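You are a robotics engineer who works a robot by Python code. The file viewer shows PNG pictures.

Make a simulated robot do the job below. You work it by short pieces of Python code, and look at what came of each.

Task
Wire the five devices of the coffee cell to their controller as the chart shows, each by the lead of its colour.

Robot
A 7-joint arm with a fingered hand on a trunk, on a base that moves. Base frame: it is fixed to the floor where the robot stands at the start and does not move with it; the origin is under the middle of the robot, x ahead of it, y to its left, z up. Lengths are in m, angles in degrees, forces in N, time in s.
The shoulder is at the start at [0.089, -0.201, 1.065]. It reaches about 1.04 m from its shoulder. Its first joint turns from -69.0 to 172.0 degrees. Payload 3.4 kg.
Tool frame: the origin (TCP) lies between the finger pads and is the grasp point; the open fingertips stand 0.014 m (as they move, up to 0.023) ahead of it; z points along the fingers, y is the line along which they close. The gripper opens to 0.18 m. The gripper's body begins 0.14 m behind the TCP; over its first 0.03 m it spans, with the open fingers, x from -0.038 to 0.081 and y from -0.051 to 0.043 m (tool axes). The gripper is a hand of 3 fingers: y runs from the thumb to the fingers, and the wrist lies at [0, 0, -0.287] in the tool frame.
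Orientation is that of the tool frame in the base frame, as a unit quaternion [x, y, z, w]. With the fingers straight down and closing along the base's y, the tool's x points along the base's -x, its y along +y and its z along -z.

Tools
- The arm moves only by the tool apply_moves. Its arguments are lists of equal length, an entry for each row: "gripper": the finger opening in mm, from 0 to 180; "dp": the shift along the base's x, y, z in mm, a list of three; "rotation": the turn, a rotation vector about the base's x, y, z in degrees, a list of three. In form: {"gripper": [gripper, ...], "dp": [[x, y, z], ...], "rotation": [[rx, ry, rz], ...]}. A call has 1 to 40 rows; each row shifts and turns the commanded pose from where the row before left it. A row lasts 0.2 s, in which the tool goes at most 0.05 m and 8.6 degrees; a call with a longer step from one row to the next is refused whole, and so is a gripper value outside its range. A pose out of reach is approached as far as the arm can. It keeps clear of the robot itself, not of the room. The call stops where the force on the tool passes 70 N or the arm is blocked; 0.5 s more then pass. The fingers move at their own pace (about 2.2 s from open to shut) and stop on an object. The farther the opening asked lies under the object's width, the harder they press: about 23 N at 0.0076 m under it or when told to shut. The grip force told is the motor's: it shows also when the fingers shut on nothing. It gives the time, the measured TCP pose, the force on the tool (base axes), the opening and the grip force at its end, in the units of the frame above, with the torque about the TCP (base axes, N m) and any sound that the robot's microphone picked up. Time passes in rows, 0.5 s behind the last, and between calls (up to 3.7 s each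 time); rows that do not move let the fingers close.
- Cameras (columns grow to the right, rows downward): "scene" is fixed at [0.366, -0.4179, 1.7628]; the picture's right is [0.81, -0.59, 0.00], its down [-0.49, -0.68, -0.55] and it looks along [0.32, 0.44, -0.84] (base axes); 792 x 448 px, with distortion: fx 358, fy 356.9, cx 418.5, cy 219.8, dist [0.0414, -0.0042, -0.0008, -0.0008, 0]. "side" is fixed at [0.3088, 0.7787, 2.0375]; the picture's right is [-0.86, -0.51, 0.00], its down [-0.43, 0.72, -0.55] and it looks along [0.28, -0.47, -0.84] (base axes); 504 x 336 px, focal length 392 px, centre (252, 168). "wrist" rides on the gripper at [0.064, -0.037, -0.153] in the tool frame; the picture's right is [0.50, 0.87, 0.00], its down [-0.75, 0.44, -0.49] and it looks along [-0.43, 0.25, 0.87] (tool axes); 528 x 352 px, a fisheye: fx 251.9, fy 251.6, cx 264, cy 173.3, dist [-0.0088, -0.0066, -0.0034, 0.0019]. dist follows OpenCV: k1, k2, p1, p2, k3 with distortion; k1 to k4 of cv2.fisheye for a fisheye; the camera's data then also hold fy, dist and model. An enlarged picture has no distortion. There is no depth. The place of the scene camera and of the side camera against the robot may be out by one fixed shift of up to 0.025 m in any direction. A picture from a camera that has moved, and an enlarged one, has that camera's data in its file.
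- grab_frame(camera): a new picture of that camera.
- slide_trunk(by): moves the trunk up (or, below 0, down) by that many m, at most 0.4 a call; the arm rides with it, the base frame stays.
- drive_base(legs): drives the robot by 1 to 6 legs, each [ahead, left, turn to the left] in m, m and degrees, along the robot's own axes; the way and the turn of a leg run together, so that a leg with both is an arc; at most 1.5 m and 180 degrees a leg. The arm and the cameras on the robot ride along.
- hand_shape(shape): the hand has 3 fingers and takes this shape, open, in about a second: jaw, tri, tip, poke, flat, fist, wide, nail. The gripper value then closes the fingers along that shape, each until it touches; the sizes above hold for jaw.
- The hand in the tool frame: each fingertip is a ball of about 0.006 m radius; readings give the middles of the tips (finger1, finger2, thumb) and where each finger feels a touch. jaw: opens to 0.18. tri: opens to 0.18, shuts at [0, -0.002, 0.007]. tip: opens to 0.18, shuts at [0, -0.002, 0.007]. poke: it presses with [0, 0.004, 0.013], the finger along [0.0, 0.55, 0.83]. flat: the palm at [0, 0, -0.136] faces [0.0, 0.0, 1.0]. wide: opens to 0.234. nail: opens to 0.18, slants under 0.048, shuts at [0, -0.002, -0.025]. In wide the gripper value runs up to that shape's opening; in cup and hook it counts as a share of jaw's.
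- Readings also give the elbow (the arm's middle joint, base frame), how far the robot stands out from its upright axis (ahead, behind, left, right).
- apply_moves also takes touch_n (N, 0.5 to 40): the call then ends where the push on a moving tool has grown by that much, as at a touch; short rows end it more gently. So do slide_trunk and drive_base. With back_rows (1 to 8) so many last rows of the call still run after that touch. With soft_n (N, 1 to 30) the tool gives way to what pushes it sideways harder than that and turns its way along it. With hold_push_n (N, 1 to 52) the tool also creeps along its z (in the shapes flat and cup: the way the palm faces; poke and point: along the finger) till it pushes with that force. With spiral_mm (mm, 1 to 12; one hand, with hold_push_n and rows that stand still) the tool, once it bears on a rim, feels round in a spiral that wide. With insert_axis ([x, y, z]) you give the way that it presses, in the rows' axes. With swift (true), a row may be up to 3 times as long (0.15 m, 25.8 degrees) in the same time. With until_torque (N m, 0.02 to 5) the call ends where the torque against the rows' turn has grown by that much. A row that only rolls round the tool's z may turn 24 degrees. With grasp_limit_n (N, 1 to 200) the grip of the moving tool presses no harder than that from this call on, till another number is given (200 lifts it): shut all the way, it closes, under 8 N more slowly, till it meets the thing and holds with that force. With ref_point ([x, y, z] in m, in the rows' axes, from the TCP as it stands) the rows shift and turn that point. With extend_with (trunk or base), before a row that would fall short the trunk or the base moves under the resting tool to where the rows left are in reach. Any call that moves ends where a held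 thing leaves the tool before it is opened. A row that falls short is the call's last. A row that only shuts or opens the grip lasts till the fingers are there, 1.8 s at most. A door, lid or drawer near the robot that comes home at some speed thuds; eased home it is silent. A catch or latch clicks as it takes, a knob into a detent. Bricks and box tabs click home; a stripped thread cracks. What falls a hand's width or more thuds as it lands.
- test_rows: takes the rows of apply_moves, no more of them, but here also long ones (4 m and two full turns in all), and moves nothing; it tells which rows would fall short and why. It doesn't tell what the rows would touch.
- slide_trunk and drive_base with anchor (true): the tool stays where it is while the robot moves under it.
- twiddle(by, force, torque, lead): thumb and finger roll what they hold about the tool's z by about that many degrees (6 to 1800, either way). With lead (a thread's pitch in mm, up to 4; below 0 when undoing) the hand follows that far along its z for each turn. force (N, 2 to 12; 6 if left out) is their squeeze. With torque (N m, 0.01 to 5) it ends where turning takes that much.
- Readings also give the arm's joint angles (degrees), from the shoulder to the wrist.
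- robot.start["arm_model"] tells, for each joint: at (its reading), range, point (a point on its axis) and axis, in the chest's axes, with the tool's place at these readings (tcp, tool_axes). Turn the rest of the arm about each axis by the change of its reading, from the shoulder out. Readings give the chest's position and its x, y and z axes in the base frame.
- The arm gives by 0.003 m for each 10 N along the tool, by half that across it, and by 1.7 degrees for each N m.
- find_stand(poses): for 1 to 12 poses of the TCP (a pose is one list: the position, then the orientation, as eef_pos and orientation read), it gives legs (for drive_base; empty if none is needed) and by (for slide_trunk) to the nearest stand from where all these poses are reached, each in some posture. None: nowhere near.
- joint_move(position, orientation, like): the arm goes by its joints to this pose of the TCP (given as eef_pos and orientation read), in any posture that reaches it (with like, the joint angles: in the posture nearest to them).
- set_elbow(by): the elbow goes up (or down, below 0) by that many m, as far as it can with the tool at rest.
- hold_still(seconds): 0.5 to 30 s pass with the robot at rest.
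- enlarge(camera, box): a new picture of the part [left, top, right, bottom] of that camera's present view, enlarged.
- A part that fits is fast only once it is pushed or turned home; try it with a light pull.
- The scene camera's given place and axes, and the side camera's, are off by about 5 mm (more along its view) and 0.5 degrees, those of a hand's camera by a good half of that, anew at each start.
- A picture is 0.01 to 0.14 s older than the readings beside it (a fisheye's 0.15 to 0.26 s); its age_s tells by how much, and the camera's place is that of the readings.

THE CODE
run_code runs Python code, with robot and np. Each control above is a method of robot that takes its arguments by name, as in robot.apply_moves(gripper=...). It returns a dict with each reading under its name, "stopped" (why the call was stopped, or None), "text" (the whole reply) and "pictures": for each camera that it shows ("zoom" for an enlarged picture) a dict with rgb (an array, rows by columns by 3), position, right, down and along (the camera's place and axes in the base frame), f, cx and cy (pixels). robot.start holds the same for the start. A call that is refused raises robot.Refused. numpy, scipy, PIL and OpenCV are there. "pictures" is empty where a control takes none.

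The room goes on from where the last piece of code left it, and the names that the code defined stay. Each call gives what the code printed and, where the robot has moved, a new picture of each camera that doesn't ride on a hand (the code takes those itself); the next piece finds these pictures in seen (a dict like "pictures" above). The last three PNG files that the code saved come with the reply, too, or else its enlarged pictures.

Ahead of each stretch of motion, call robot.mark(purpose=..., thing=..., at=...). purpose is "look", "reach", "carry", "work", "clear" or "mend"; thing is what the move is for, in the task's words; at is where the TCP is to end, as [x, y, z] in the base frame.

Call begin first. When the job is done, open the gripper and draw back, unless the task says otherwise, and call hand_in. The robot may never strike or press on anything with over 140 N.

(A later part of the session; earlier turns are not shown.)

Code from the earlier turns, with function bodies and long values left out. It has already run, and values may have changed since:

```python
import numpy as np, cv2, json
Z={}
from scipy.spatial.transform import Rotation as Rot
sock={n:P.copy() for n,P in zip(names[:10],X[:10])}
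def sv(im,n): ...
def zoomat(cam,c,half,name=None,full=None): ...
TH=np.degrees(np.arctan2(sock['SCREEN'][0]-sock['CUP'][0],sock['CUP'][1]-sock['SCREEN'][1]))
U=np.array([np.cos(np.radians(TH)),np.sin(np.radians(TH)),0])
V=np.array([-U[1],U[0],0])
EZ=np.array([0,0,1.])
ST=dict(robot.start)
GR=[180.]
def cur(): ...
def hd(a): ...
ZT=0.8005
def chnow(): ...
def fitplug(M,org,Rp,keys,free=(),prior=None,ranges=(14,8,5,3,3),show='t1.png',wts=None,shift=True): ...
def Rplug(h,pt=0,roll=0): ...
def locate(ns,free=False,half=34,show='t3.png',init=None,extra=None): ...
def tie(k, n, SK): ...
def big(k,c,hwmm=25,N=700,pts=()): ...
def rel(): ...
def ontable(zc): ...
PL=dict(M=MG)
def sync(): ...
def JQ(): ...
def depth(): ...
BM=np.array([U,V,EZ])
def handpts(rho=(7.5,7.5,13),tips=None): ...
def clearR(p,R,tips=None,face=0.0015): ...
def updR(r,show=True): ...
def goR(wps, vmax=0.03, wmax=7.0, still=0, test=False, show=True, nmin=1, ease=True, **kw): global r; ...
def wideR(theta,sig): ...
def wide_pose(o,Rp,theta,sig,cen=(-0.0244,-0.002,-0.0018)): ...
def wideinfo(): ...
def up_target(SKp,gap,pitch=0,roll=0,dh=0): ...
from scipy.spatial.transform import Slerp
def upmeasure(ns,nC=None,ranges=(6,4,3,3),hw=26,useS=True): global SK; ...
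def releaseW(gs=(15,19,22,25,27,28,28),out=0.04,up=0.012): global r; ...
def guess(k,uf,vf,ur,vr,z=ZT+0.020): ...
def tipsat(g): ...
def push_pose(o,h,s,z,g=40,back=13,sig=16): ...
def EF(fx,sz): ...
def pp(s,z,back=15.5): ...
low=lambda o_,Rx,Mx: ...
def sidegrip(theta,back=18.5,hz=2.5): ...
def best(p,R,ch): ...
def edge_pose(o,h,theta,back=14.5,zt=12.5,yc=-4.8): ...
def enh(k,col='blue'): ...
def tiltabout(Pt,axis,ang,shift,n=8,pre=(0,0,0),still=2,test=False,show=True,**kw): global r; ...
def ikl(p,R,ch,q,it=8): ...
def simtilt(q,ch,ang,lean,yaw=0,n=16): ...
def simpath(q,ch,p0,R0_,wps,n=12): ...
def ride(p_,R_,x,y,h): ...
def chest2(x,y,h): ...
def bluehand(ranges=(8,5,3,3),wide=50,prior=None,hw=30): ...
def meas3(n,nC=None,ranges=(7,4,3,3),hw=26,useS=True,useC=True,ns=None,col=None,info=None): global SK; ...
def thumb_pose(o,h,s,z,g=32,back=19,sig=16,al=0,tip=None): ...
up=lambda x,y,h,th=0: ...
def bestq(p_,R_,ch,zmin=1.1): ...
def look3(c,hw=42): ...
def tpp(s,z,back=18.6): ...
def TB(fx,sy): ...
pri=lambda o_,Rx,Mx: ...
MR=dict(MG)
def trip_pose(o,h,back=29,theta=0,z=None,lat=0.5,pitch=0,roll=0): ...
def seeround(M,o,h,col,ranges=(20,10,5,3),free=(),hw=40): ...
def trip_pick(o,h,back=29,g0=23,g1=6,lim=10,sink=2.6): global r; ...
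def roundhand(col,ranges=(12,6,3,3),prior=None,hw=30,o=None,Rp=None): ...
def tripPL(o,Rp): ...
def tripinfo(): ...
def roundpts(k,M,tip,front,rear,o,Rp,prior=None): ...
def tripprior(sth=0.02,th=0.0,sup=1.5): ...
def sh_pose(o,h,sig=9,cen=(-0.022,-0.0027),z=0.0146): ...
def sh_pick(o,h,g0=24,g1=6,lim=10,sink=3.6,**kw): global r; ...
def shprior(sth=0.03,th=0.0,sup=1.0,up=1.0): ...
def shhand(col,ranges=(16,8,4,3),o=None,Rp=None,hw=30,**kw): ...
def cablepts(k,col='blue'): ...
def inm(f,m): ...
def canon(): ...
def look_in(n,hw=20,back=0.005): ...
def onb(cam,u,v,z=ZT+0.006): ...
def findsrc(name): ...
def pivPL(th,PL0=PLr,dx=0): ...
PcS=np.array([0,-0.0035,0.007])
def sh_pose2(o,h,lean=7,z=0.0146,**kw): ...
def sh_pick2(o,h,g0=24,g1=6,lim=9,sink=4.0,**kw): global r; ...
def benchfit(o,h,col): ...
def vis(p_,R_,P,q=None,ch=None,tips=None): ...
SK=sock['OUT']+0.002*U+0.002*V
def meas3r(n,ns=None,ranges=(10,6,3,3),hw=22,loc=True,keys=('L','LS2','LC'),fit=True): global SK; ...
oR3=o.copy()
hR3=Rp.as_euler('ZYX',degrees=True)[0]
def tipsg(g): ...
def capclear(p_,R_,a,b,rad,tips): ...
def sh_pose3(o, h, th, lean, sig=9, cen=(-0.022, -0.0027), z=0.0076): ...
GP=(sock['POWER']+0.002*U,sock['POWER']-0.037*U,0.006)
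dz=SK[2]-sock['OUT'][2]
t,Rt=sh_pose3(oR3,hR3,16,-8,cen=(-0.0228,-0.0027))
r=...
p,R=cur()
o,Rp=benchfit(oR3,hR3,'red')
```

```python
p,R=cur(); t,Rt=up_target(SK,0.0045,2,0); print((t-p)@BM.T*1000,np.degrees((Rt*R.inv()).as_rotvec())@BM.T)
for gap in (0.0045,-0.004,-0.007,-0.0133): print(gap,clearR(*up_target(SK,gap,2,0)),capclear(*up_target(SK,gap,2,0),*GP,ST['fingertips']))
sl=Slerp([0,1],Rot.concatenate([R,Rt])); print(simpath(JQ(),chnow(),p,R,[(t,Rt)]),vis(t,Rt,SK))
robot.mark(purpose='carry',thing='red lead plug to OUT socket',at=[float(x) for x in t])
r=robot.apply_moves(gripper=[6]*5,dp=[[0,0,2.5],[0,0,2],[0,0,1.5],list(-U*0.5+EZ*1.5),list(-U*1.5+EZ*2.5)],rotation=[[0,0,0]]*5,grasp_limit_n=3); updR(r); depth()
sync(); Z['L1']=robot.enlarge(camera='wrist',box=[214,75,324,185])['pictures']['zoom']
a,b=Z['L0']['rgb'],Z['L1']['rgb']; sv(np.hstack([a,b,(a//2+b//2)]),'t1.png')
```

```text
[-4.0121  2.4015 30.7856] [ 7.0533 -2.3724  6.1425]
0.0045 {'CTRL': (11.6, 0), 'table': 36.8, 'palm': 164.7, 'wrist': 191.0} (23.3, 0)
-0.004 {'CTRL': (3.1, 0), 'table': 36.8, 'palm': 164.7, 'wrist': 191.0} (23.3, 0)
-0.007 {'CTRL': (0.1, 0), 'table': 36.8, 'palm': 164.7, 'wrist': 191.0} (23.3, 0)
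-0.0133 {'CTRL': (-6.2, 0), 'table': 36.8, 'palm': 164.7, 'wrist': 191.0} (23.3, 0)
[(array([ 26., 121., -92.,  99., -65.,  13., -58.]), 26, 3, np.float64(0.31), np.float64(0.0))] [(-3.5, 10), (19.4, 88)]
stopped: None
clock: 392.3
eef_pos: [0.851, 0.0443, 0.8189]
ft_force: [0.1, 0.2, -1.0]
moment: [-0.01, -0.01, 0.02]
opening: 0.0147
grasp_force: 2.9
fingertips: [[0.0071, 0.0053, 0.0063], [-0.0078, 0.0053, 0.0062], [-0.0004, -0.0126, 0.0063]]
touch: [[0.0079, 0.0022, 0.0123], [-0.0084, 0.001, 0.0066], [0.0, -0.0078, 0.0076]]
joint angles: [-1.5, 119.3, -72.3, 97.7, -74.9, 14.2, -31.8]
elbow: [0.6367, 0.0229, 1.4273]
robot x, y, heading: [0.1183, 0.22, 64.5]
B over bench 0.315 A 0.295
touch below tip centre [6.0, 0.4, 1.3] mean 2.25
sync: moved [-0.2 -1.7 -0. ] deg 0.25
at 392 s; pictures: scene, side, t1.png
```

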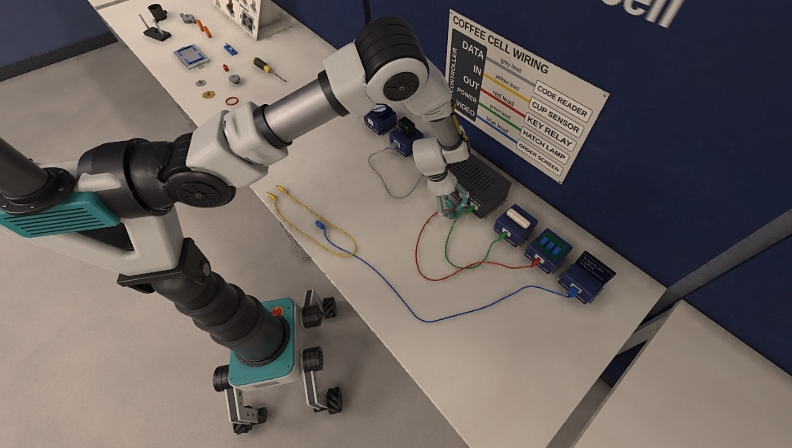

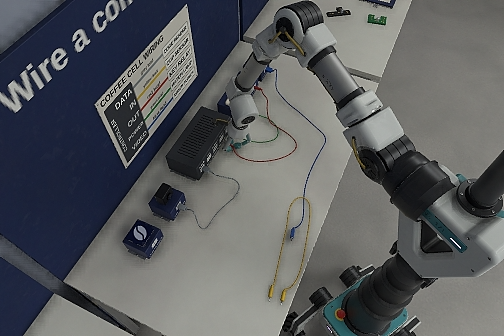

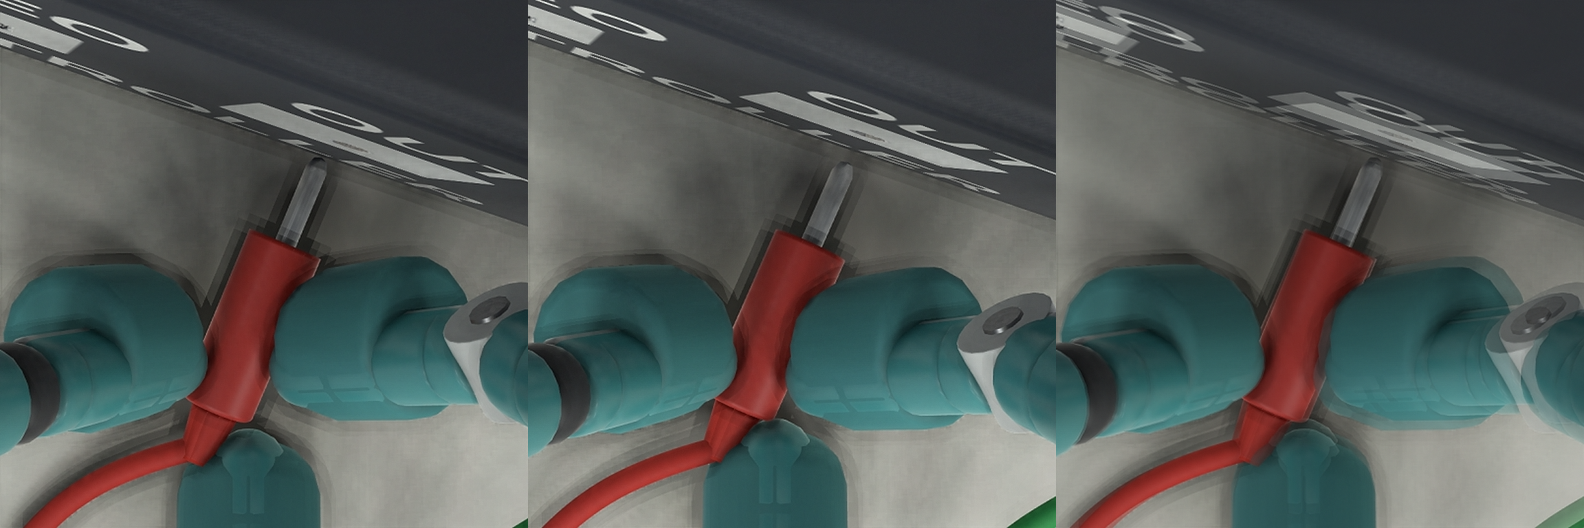

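```python
p,R=cur(); o=p+R.apply(PL['o']); Rp=R*PL['R']; c=o-0.008*U
Z['LS2']=zoomat('side',(c+sock['OUT'])/2,18); tie('LS2','OUT',SK); Z['LC']=zoomat('scene',(c+sock['OUT'])/2,22); tie('LC','OUT',SK)
SK,RK=locate(['OUT','VIDEO'],show=None,init=SK-sock['OUT']); tie('LS2','OUT',SK); tie('LC','OUT',SK)
o2,Rp2,_=fitplug(MR,o-[0,0,0.002],Rp,['L1','LS2','LC'],ranges=(10,6,4,3),shift=False,show=None); tripPL(o2,Rp2); canon(); print('axis over bench, front',(o2[2]-SK[2]+0.0399)*1000)
sv(np.hstack([big(k,c,30,620,[SK]) for k in ('L1','LS2','LC')]),'t1.png')
```

```text
LS2 tied [-0.25  0.25] 69
LC tied [ 0.75 -0.25] 33
locate OUT shift (in,left,up) mm [ 1.64 -1.78 -0.02] turn deg [-0.09  0.1   0.13] size 30.16 21.9 med res 0.15 [56, 56]
LS2 tied [-0.25  0.25] 69
LC tied [ 0.75 -0.25] 33
front [0.8771 0.044  0.8073] heading 358.4 pitch -2.7  pts [89, 13, 14] med res 0.45 offs mm [[-0.0, 0.0], [-0.0, 0.0]] {}
theta 19.3 azimuth 355.8 tips (ahead,left,up) [[-18.3, -9.1, 6.3], [-32.4, -8.1, 1.5], [-24.1, 9.3, 4.3]]
axis over bench, front 6.744195158209294
at 392 s; pictures: t1.png
```

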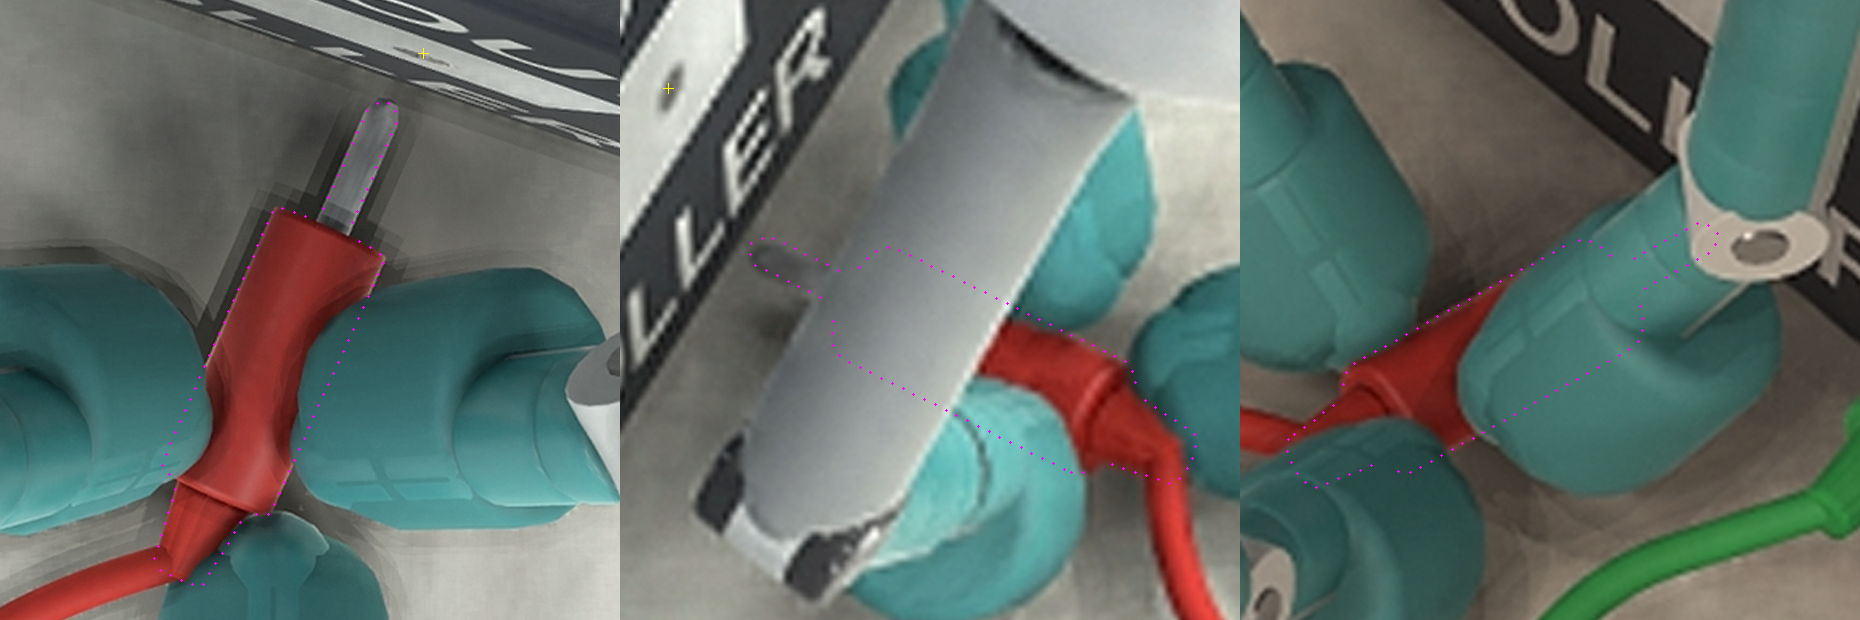

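```python
p,R=cur(); pc=p+R.apply(PcS); _,Rt=sh_pose3(oR3,5,0,3); pc1=pc-0.030*U+0.012*V; pc1[2]=ZT+0.0085
sl=Slerp([0,1],Rot.concatenate([R,Rt])); wps=[]
for s,u in ((0.3,0.1),(0.7,0.55),(1,1)):
    Rs=sl(u); q_=pc+(pc1-pc)*s-Rs.apply(PcS); wps.append((q_,Rs,None)); tp=tipsg(16); print(q_,clearR(q_,Rs,tp),capclear(q_,Rs,*GP,tp),[round(float((q_+Rs.apply(x))[2]-ZT)*1000,1) for x in np.array(ST['fingertips'])])
for a in simpath(JQ(),chnow(),p,R,[(a,b) for a,b,_ in wps]): print(a)
print(pc)
```

```text
[0.8417 0.045  0.818 ] {'CTRL': (17.7, 0), 'table': 10.5, 'palm': 145.6, 'wrist': 165.8} (11.6, 0) [13.8, 10.0, 10.3]
[0.8302 0.0479 0.8169] {'CTRL': (19.8, 0), 'table': 11.2, 'palm': 151.0, 'wrist': 170.7} (10.9, 0) [11.1, 9.3, 9.9]
[0.8218 0.05   0.8158] {'CTRL': (17.0, 0), 'table': 11.6, 'palm': 152.6, 'wrist': 171.0} (9.7, 0) [8.7, 8.9, 9.7]
(array([  3., 118., -75.,  97., -71.,  16., -38.]), 29, 2, np.float64(0.311), np.float64(0.0))
(array([ 23., 116., -88.,  93., -56.,  26., -61.]), 29, 3, np.float64(0.306), np.float64(0.0))
(array([ 33., 114., -95.,  88., -45.,  36., -75.]), 31, 1, np.float64(0.299), np.float64(0.0))
[0.8531 0.0452 0.8119]
at 392 s; pictures: none, as the robot has not moved
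```

```python
robot.mark(purpose='mend',thing='red lead plug that slipped out',at=[float(x) for x in wps[-1][0]])
goR(wps,vmax=0.006,wmax=3.5,show=False,grasp_limit_n=2)
print(BM@np.array(r['ft_force']))
r=robot.apply_moves(gripper=[6]*6,dp=[[0,0,-1.5]]*4+[[0,0,-1],[0,0,0]],rotation=[[0,0,0]]*6); updR(r); depth()
p,R=cur(); print('tip heights',[round(float((p+R.apply(t_))[2]-ZT)*1000,1) for t_ in np.array(ST['fingertips'])])
o=p+R.apply(PL['o']); o,Rp=benchfit(np.r_[(p+R.apply([0.0245,-0.008,0.007]))[:2],0],2,'red')
```

```text
B over bench 0.304 A 0.308
[ 1.2593 -1.3469  4.5   ]
stopped: None
clock: 395.7
eef_pos: [0.821, 0.0533, 0.8135]
ft_force: [0.0, 0.6, 9.4]
moment: [-0.02, 0.0, 0.02]
opening: 0.0136
grasp_force: 2.2
fingertips: [[0.0067, 0.0067, 0.0058], [-0.0073, 0.0066, 0.0061], [0.0009, -0.0133, 0.0071]]
touch: [[0.0051, 0.0063, 0.0111], [-0.0073, 0.0005, 0.0082], [0.0004, -0.0088, 0.0079]]
joint angles: [33.4, 115.1, -95.8, 88.9, -44.8, 34.9, -74.5]
elbow: [0.6082, -0.0633, 1.3767]
robot x, y, heading: [0.1182, 0.22, 64.5]
B over bench 0.301 A 0.304
touch below tip centre [5.3, 2.1, 0.8] mean 2.25
tip heights [6.8, 6.6, 6.7]
sync: moved [ 0.6 -1.7 -0.5] deg 0.20
front [0.8461 0.0602 0.8065] heading 5.7 pitch 0.0  pts [31] med res 0.20 offs mm [] {}
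theta 0.3 azimuth 350.4 tips (ahead,left,up) [[-19.7, -13.5, 1.1], [-33.4, -11.0, 0.7], [-22.0, 7.2, -0.2]]
at 396 s; pictures: scene, side, t1.png
```

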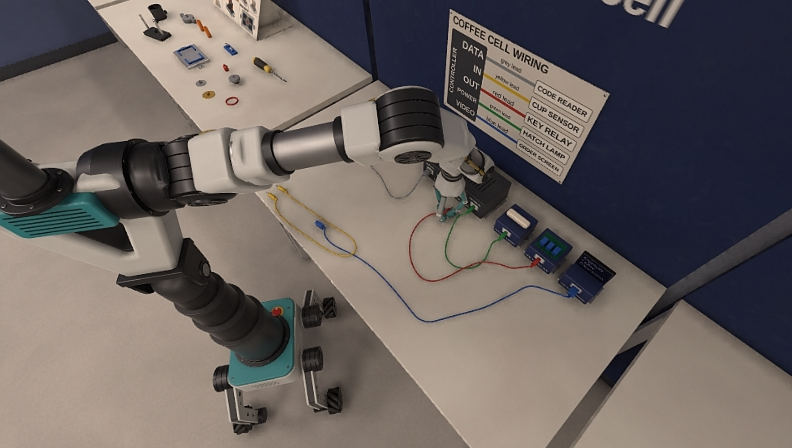

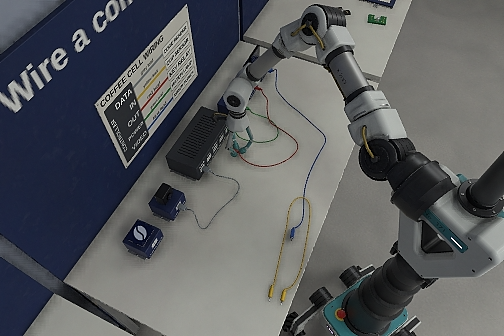

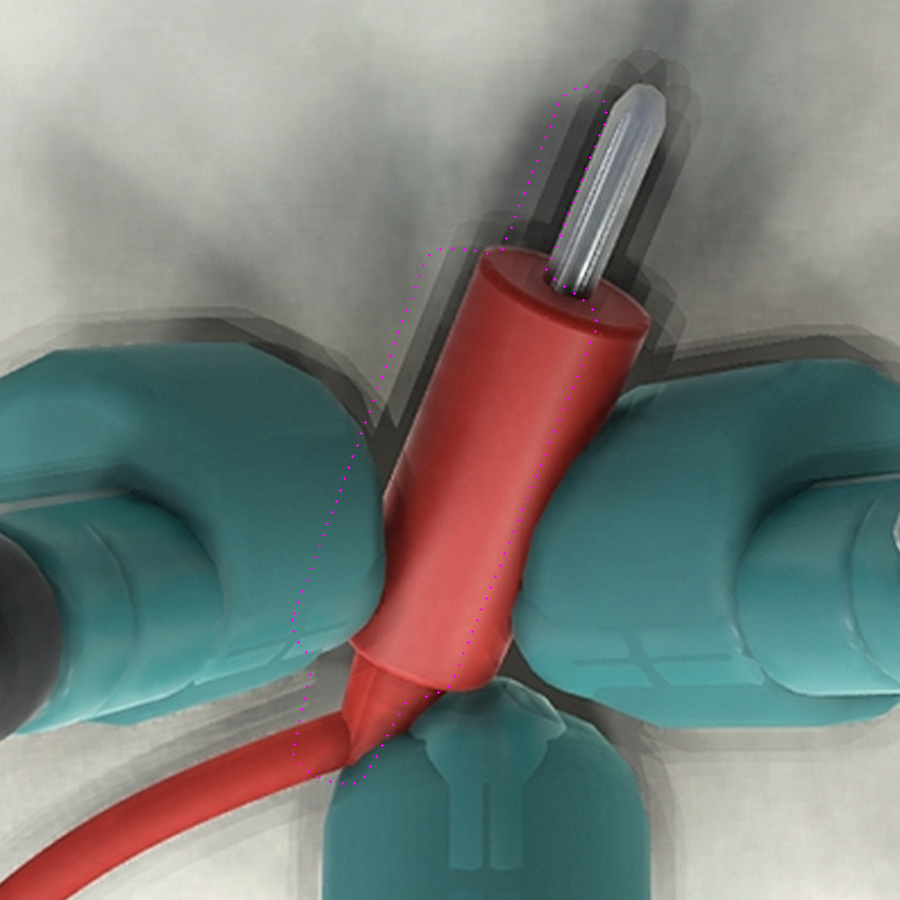

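```python
r=robot.apply_moves(gripper=[6]*2,dp=[[0,0,0]]*2,rotation=[[0,0,0]]*2,grasp_limit_n=6); updR(r); depth()
p,R=cur(); print('tip heights',[round(float((p+R.apply(t_))[2]-ZT)*1000,1) for t_ in np.array(ST['fingertips'])])
o,Rp=benchfit(o-0.0033*V,4.5,'red')
```

```text
stopped: None
clock: 396.2
eef_pos: [0.8213, 0.0527, 0.8136]
ft_force: [-0.1, 1.2, 8.1]
mean force: [-0.16, -0.11, 9.11]
moment: [0.03, 0.0, 0.0]
opening: 0.0139
grasp_force: 6.4
fingertips: [[0.0067, 0.006, 0.0062], [-0.0062, 0.0055, 0.0046], [-0.0001, -0.0129, 0.0065]]
touch: [[0.0054, 0.0041, 0.0079], [-0.005, 0.0024, 0.0066], [0.0007, -0.0092, 0.0074]]
joint angles: [33.4, 115.0, -95.8, 88.9, -44.8, 34.9, -74.5]
elbow: [0.607, -0.0657, 1.3788]
robot x, y, heading: [0.1183, 0.22, 64.5]
B over bench 0.300 A 0.303
touch below tip centre [1.7, 2.0, 0.9] mean 1.38
tip heights [6.5, 8.2, 7.4]
sync: moved [-0.1 -0.4 -0.9] deg 0.11
front [0.8468 0.0579 0.8064] heading 4.2 pitch -0.0  pts [93] med res 0.68 offs mm [] {}
theta 0.2 azimuth 351.8 tips (ahead,left,up) [[-20.2, -10.2, 0.3], [-32.9, -7.8, 1.8], [-24.2, 9.5, -0.1]]
at 396 s; pictures: scene, side, t1.png
```

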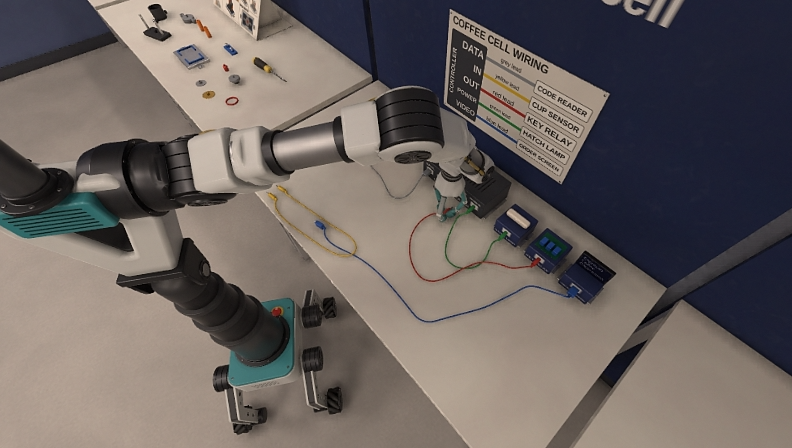

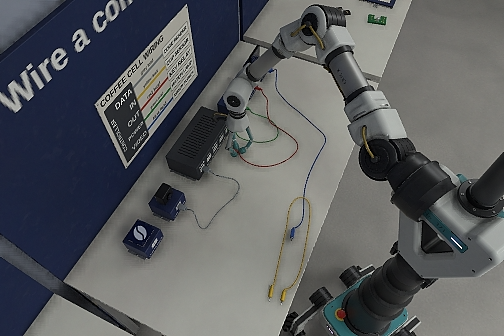

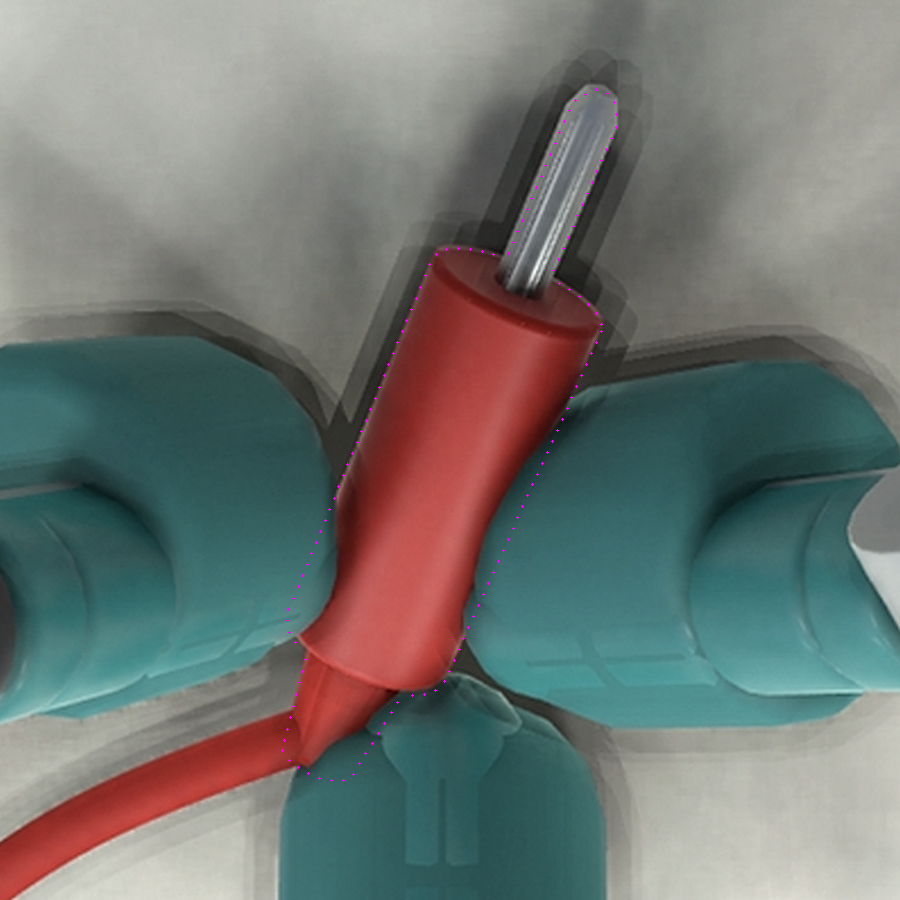

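```python
SK=sock['OUT']+np.array([2.0,-0.5,-0.7])@BM/1000
t,Rt=up_target(SK,0.004,14,1); t=t+[0,0,0.0008]
robot.mark(purpose='carry',thing='red lead plug to OUT socket',at=[float(x) for x in t])
r=robot.apply_moves(gripper=[6]*4,dp=[[0,0,3],[0,0,3],[0,0,3],[0,0,5]],rotation=[[0,0,0]]*4); updR(r,False); depth()
if not r['stopped']:
    p,R=cur(); sl=Slerp([0,1],Rot.concatenate([R,Rt]))
    goR([(t-0.012*U-[0,0,0.004],sl(0.8),None),(t,Rt,None)],vmax=0.008,wmax=4,grasp_limit_n=4,still=1); depth()
    meas3r('OUT',['OUT','VIDEO'],ranges=(12,8,4,3,3))
```

```text
B over bench 0.311 A 0.314
touch below tip centre [1.9, 1.3, -0.3] mean 0.65
stopped: None
clock: 399.4
eef_pos: [0.8485, 0.0458, 0.8378]
ft_force: [0.2, 0.1, -0.2]
moment: [-0.04, 0.02, 0.0]
opening: 0.0128
grasp_force: 2.7
fingertips: [[0.0062, 0.0066, 0.0058], [-0.0059, 0.006, 0.0056], [0.0007, -0.0137, 0.0074]]
touch: [[0.0059, 0.0016, 0.0081], [-0.0066, 0.0005, 0.0077], [0.0016, -0.008, 0.0084]]
joint angles: [27.2, 120.6, -93.2, 97.5, -54.0, 17.4, -66.6]
elbow: [0.5956, -0.0574, 1.4143]
robot x, y, heading: [0.1183, 0.22, 64.5]
B over bench 0.324 A 0.320
touch below tip centre [2.3, 2.1, 1.0] mean 1.6
sync: moved [-0.4  1.4 -1.1] deg 0.20
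locate OUT shift (in,left,up) mm [ 1.48  0.77 -1.37] turn deg [-0.02  0.12  0.06] size 30.13 21.9 med res 0.13 [56, 56]
LS2 tied [-0.25  0.25] 59
LC tied [1.   0.25] 30
front [0.8749 0.053  0.8332] heading 5.9 pitch 13.9  pts [87, 32, 49] med res 0.47 offs mm [[0.0, -0.0], [0.0, 0.0]] {}
theta 0.2 azimuth 352.2 tips (ahead,left,up) [[-20.4, -10.2, 4.2], [-32.3, -8.0, 4.3], [-23.0, 10.6, 2.6]]
tip rel (in,left,up) [-3.78 -0.18 -2.62]
at 400 s; pictures: scene, side, t1.png, t2.png
```

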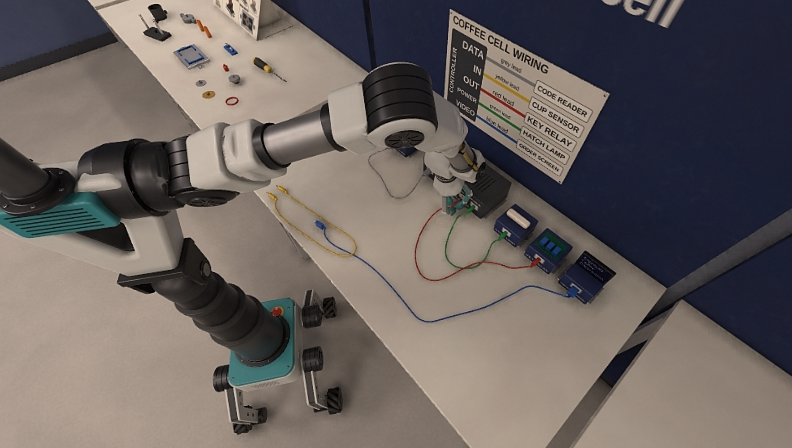

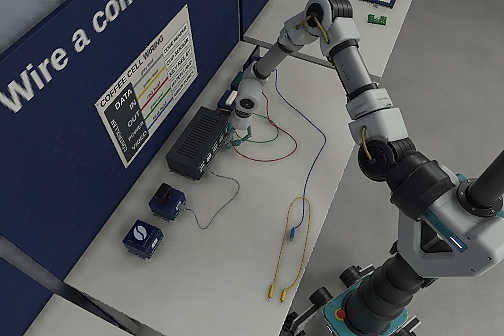

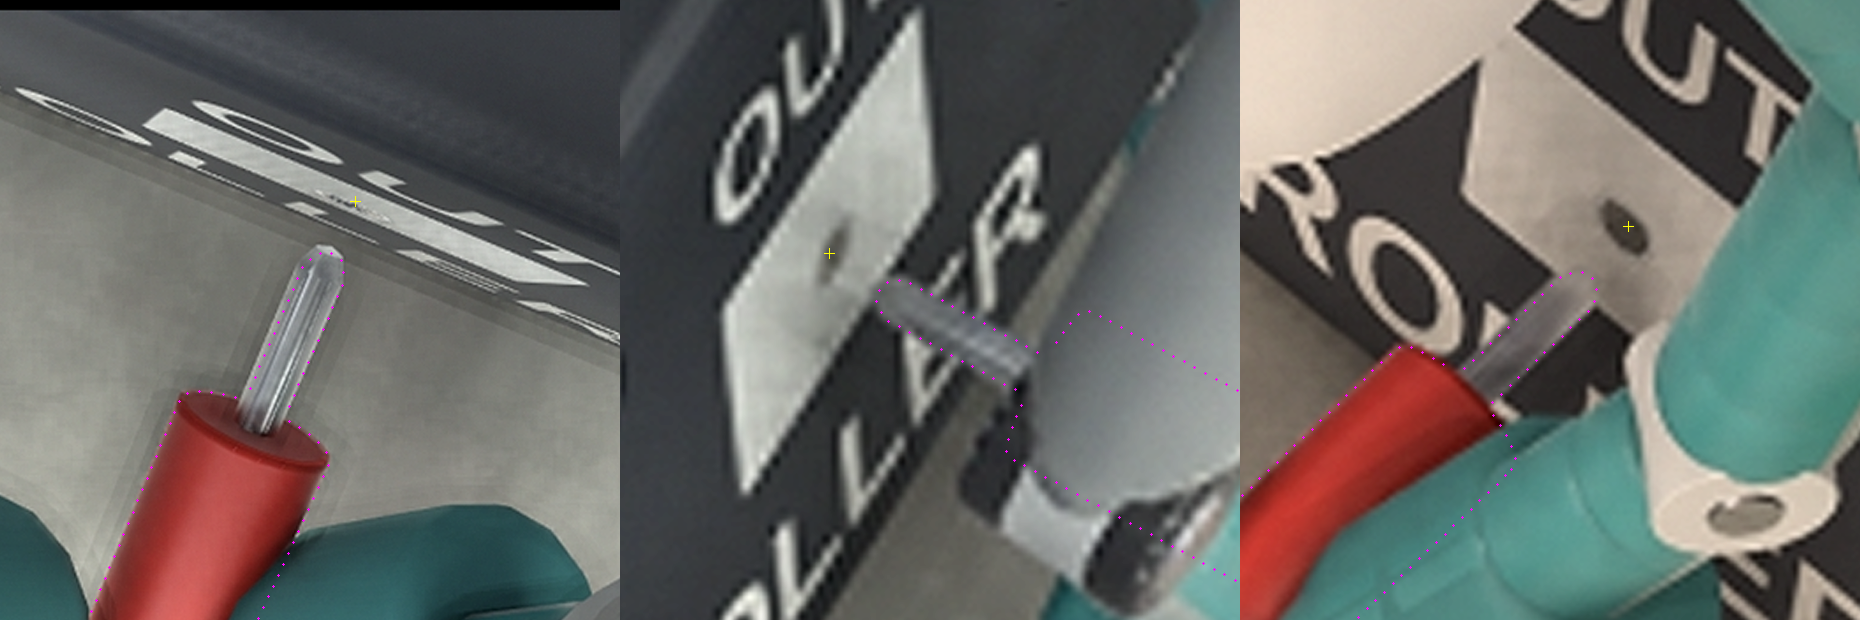

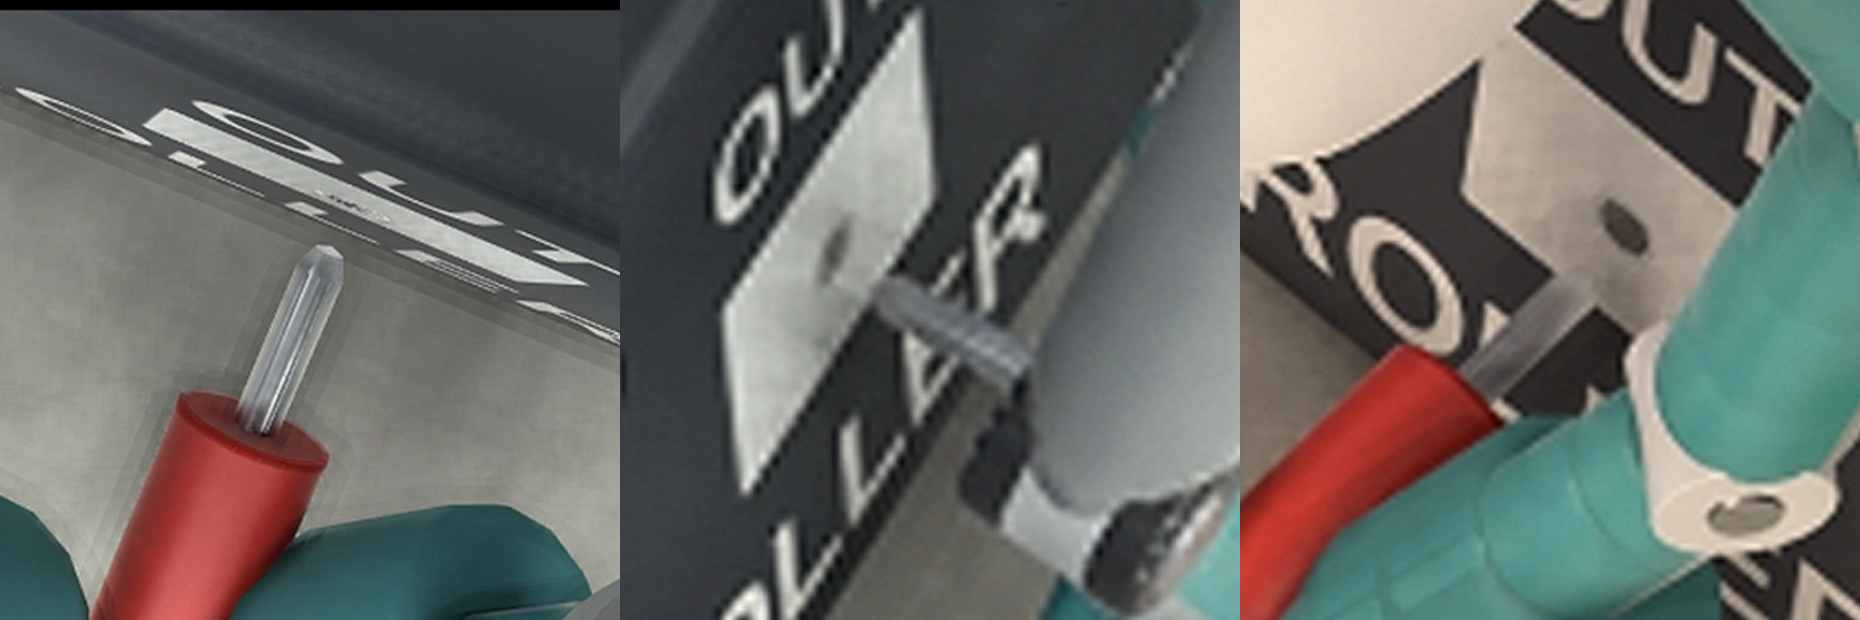

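```python
dp=[U*0.7+EZ*1.6+V*0.1,U*1.0+EZ*1.2+V*0.1]+[U*1.3+EZ*0.08]*5
r=robot.apply_moves(gripper=[6]*7,dp=[list(map(float,x)) for x in dp],rotation=[[0,0,0]]*7,touch_n=3.5); updR(r); depth(); print(BM@np.array(r['ft_force']))
meas3r('OUT',loc=False,fit=False)
```

```text
stopped: stopped in row 7: the force on the tool changed by as much as was asked; the commanded pose now lies on the row's line, as far along as the tool got
clock: 401.8
eef_pos: [0.8549, 0.0476, 0.8417]
ft_force: [-2.3, 0.5, -0.3]
moment: [-0.02, 0.04, 0.06]
opening: 0.0129
grasp_force: 4.2
fingertips: [[0.0062, 0.0066, 0.0058], [-0.0059, 0.006, 0.0056], [0.0002, -0.012, 0.0072]]
touch: [[0.0039, 0.0027, 0.0073], [-0.0047, 0.0031, 0.0073], [0.0007, -0.0073, 0.0073]]
joint angles: [27.7, 120.4, -92.8, 96.4, -53.5, 18.7, -67.4]
elbow: [0.5928, -0.0595, 1.4157]
robot x, y, heading: [0.1182, 0.22, 64.5]
B over bench 0.326 A 0.323
touch below tip centre [1.5, 1.7, 0.1] mean 0.85
[-2.2309  0.7502 -0.3   ]
sync: moved [ 0.  -1.1 -0.9] deg 0.20
LS2 tied [-0.25  0.25] 54
LC tied [0.75 0.  ] 33
tip rel (in,left,up) [ 2.97 -1.6   1.4 ]
at 402 s; pictures: scene, side, t1.png, t2.png
```

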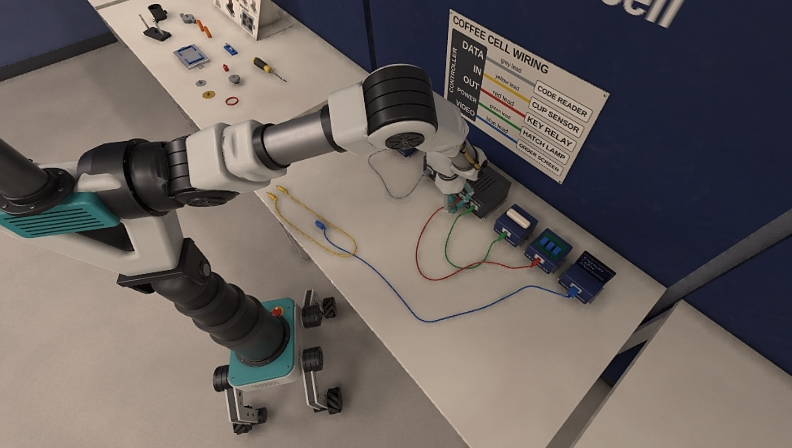

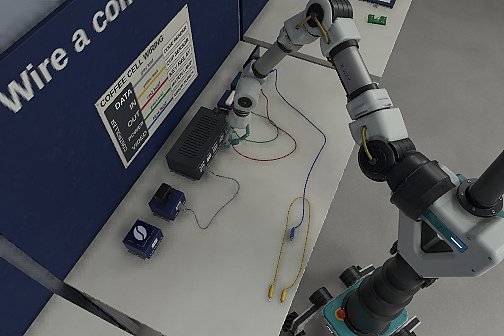

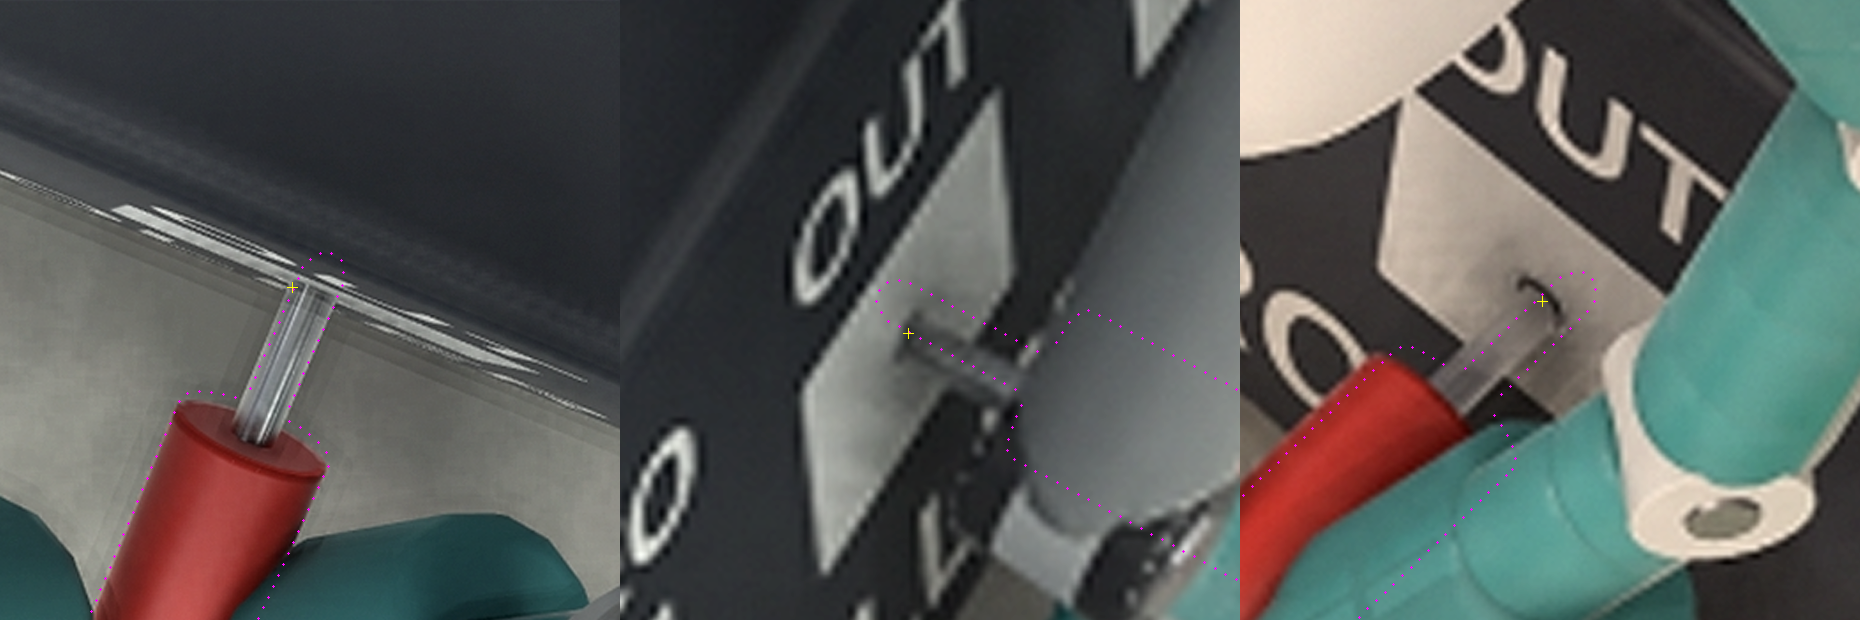

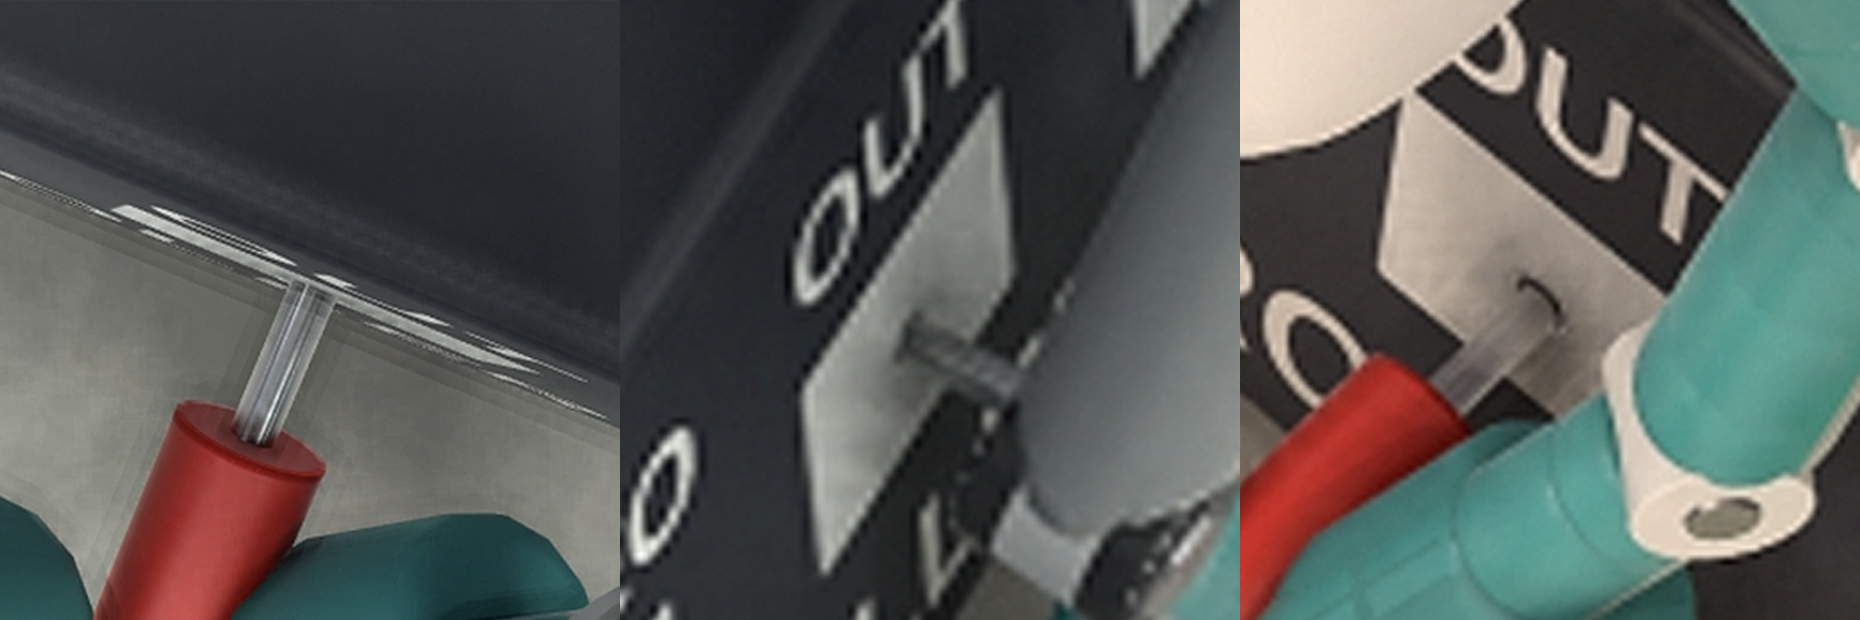

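```python
dp=[U*0.7+EZ*0.9]+[U*0.5+EZ*1.3]*5
r=robot.apply_moves(gripper=[6]*6,dp=[list(map(float,x)) for x in dp],rotation=[[0,0,0]]*6,touch_n=5,grasp_limit_n=4.5); updR(r); depth(); print(BM@np.array(r['ft_force']))
def insockfit(n,pitch0=3,dep0=0.004,hw=24):
    global SK
    sync(); p,R=cur(); c=SK-0.012*U
    Z['L']=zoomat('wrist',c,50); Z['LS2']=zoomat('side',c,15); tie('LS2',n,SK); Z['LC']=zoomat('scene',(c+sock[n])/2,18); tie('LC',n,SK)
    Rp=Rplug(TH,pitch0); o=SK-Rp.apply([PL['M']['lp']/1000-dep0,0,0])
    def pri(o_,Rx,M_):
        d=Rx.apply([1,0,0]); e=o_+d*((SK-o_)@U/(d@U))-SK; return [e@V/0.0008,e[2]/0.0004]
    o,Rp,_=fitplug(PL['M'],o,Rp,['L','LS2','LC'],ranges=(12,8,4,3,3),prior=pri,shift=False,show=None); tripPL(o,Rp); canon(); rel()
    sv(np.hstack([big(k,c,hw,620,[SK]) for k in ('L','LS2','LC')]),'t1.png')
SK=SK+np.array([0.3,-1.3,0])@BM/1000
insockfit('OUT')
```

```text
stopped: None
clock: 403.6
eef_pos: [0.8579, 0.0488, 0.8496]
ft_force: [-3.2, -1.2, -0.5]
moment: [-0.03, 0.0, 0.04]
opening: 0.0115
grasp_force: 4.7
fingertips: [[0.0051, 0.0064, 0.0065], [-0.0062, 0.0067, 0.006], [0.0002, -0.012, 0.0072]]
touch: [[0.0047, 0.0027, 0.0082], [-0.0055, 0.0032, 0.0081], [-0.0007, -0.008, 0.0097]]
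joint angles: [27.9, 121.1, -92.2, 96.5, -53.2, 19.8, -67.6]
elbow: [0.5913, -0.0558, 1.417]
robot x, y, heading: [0.1182, 0.22, 64.5]
B over bench 0.334 A 0.331
touch below tip centre [1.7, 2.1, 2.5] mean 2.2
[-3.3127 -0.8403 -0.5   ]
sync: moved [-2.  -0.8 -1.6] deg 0.23
LS2 tied [-0.25  0.25] 46
LC tied [0.75 0.  ] 31
front [0.8803 0.0531 0.8372] heading 5.0 pitch 2.7  pts [77, 18, 28] med res 0.44 offs mm [[0.0, -0.0], [-0.0, 0.0]] {}
theta 11.4 azimuth 353.3 tips (ahead,left,up) [[-18.7, -9.6, 6.5], [-29.8, -8.6, 4.8], [-21.2, 9.2, 5.3]]
tip rel (in,left,up) [ 1.7   0.37 -1.24]
at 404 s; pictures: scene, side, t1.png
```

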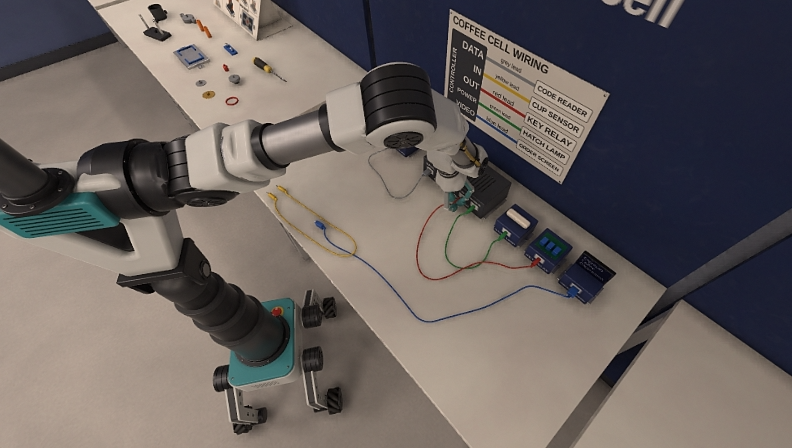

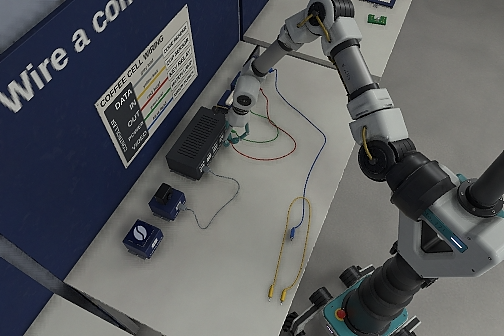

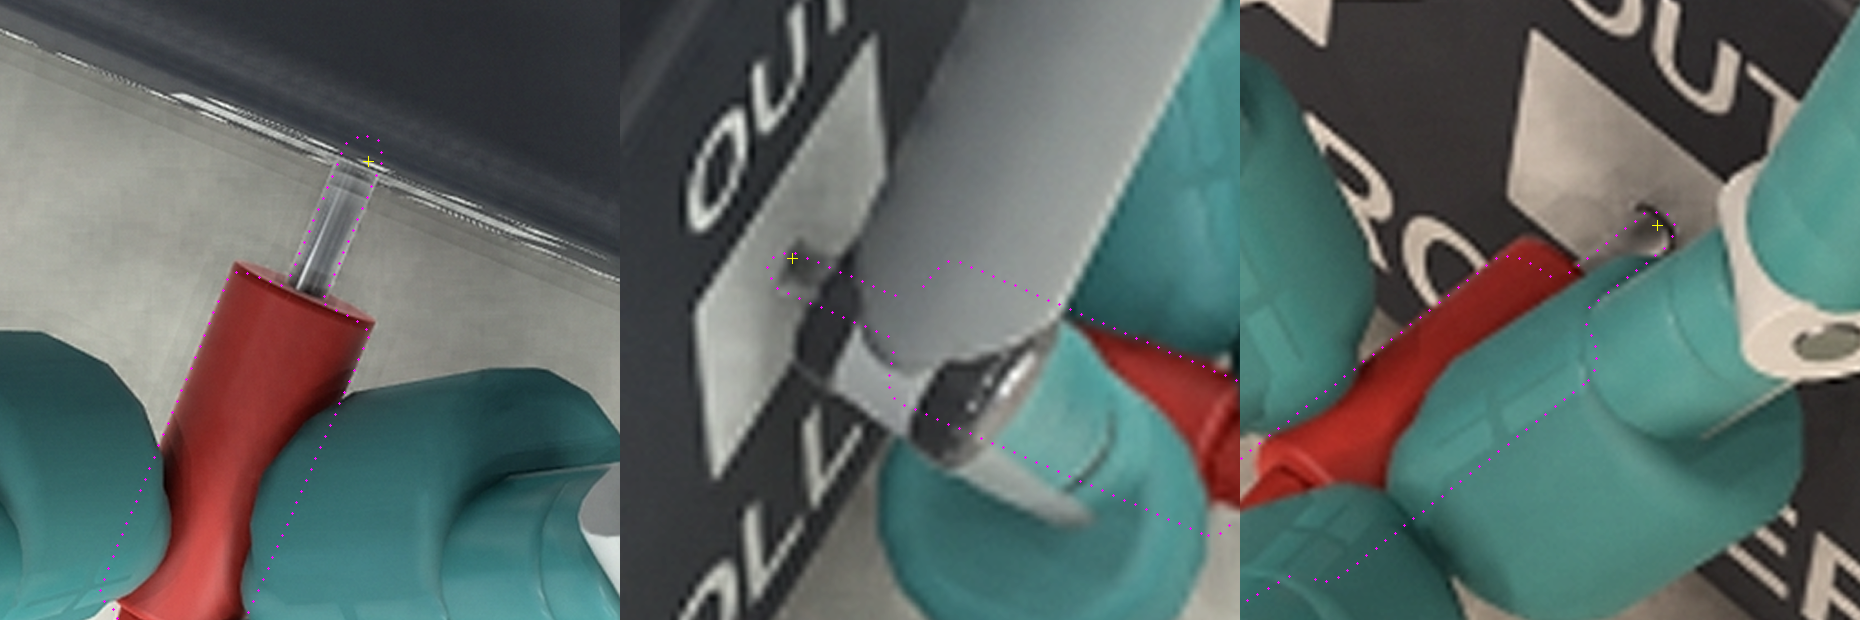

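```python
p,R=cur(); print(clearR(p,R),clearR(p+U*0.004,R))
dp=[U*0.6+EZ*0.3]+[U*1.3+EZ*0.15]*3
r=robot.apply_moves(gripper=[6]*4,dp=[list(map(float,x)) for x in dp],rotation=[[0,0,0]]*4,touch_n=5,grasp_limit_n=8); updR(r); depth(); print(BM@np.array(r['ft_force']))
insockfit('OUT',3,0.006); p,R=cur(); print(clearR(p,R))
```

```text
{'CTRL': (4.9, 0), 'table': 40.8, 'palm': 172.1, 'wrist': 197.5} {'CTRL': (0.9, 0), 'table': 40.8, 'palm': 172.1, 'wrist': 197.5}
stopped: None
clock: 404.9
eef_pos: [0.8606, 0.0481, 0.8493]
ft_force: [-5.0, -0.5, -0.3]
moment: [0.0, 0.07, 0.03]
opening: 0.0098
grasp_force: 7.8
fingertips: [[0.0034, 0.0057, 0.0059], [-0.0059, 0.0057, 0.0055], [-0.0002, -0.011, 0.0067]]
touch: [[0.0042, 0.003, 0.0098], [-0.0025, 0.0029, 0.0073], [0.0004, -0.0073, 0.0084]]
joint angles: [28.2, 120.9, -92.1, 95.8, -52.9, 20.4, -68.0]
elbow: [0.5918, -0.0594, 1.4163]
robot x, y, heading: [0.1182, 0.22, 64.5]
B over bench 0.333 A 0.330
touch below tip centre [3.9, 1.8, 1.7] mean 2.28
[-5.0247  0.0537 -0.3   ]
sync: moved [-1.7 -1.6 -0.6] deg 0.29
LS2 tied [-0.25  0.5 ] 35
LC tied [0.75 0.  ] 28
front [0.8833 0.0522 0.8386] heading 7.6 pitch 3.3  pts [67, 18, 22] med res 0.51 offs mm [[-0.0, 0.0], [-0.0, -0.0]] {}
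theta 10.6 azimuth 350.7 tips (ahead,left,up) [[-20.9, -8.5, 6.1], [-30.0, -7.0, 4.8], [-21.6, 8.5, 5.2]]
tip rel (in,left,up) [ 4.63 -0.16  0.33]
{'CTRL': (3.2, 0), 'table': 42.0, 'palm': 173.1, 'wrist': 198.3}
at 405 s; pictures: scene, side, t1.png
```

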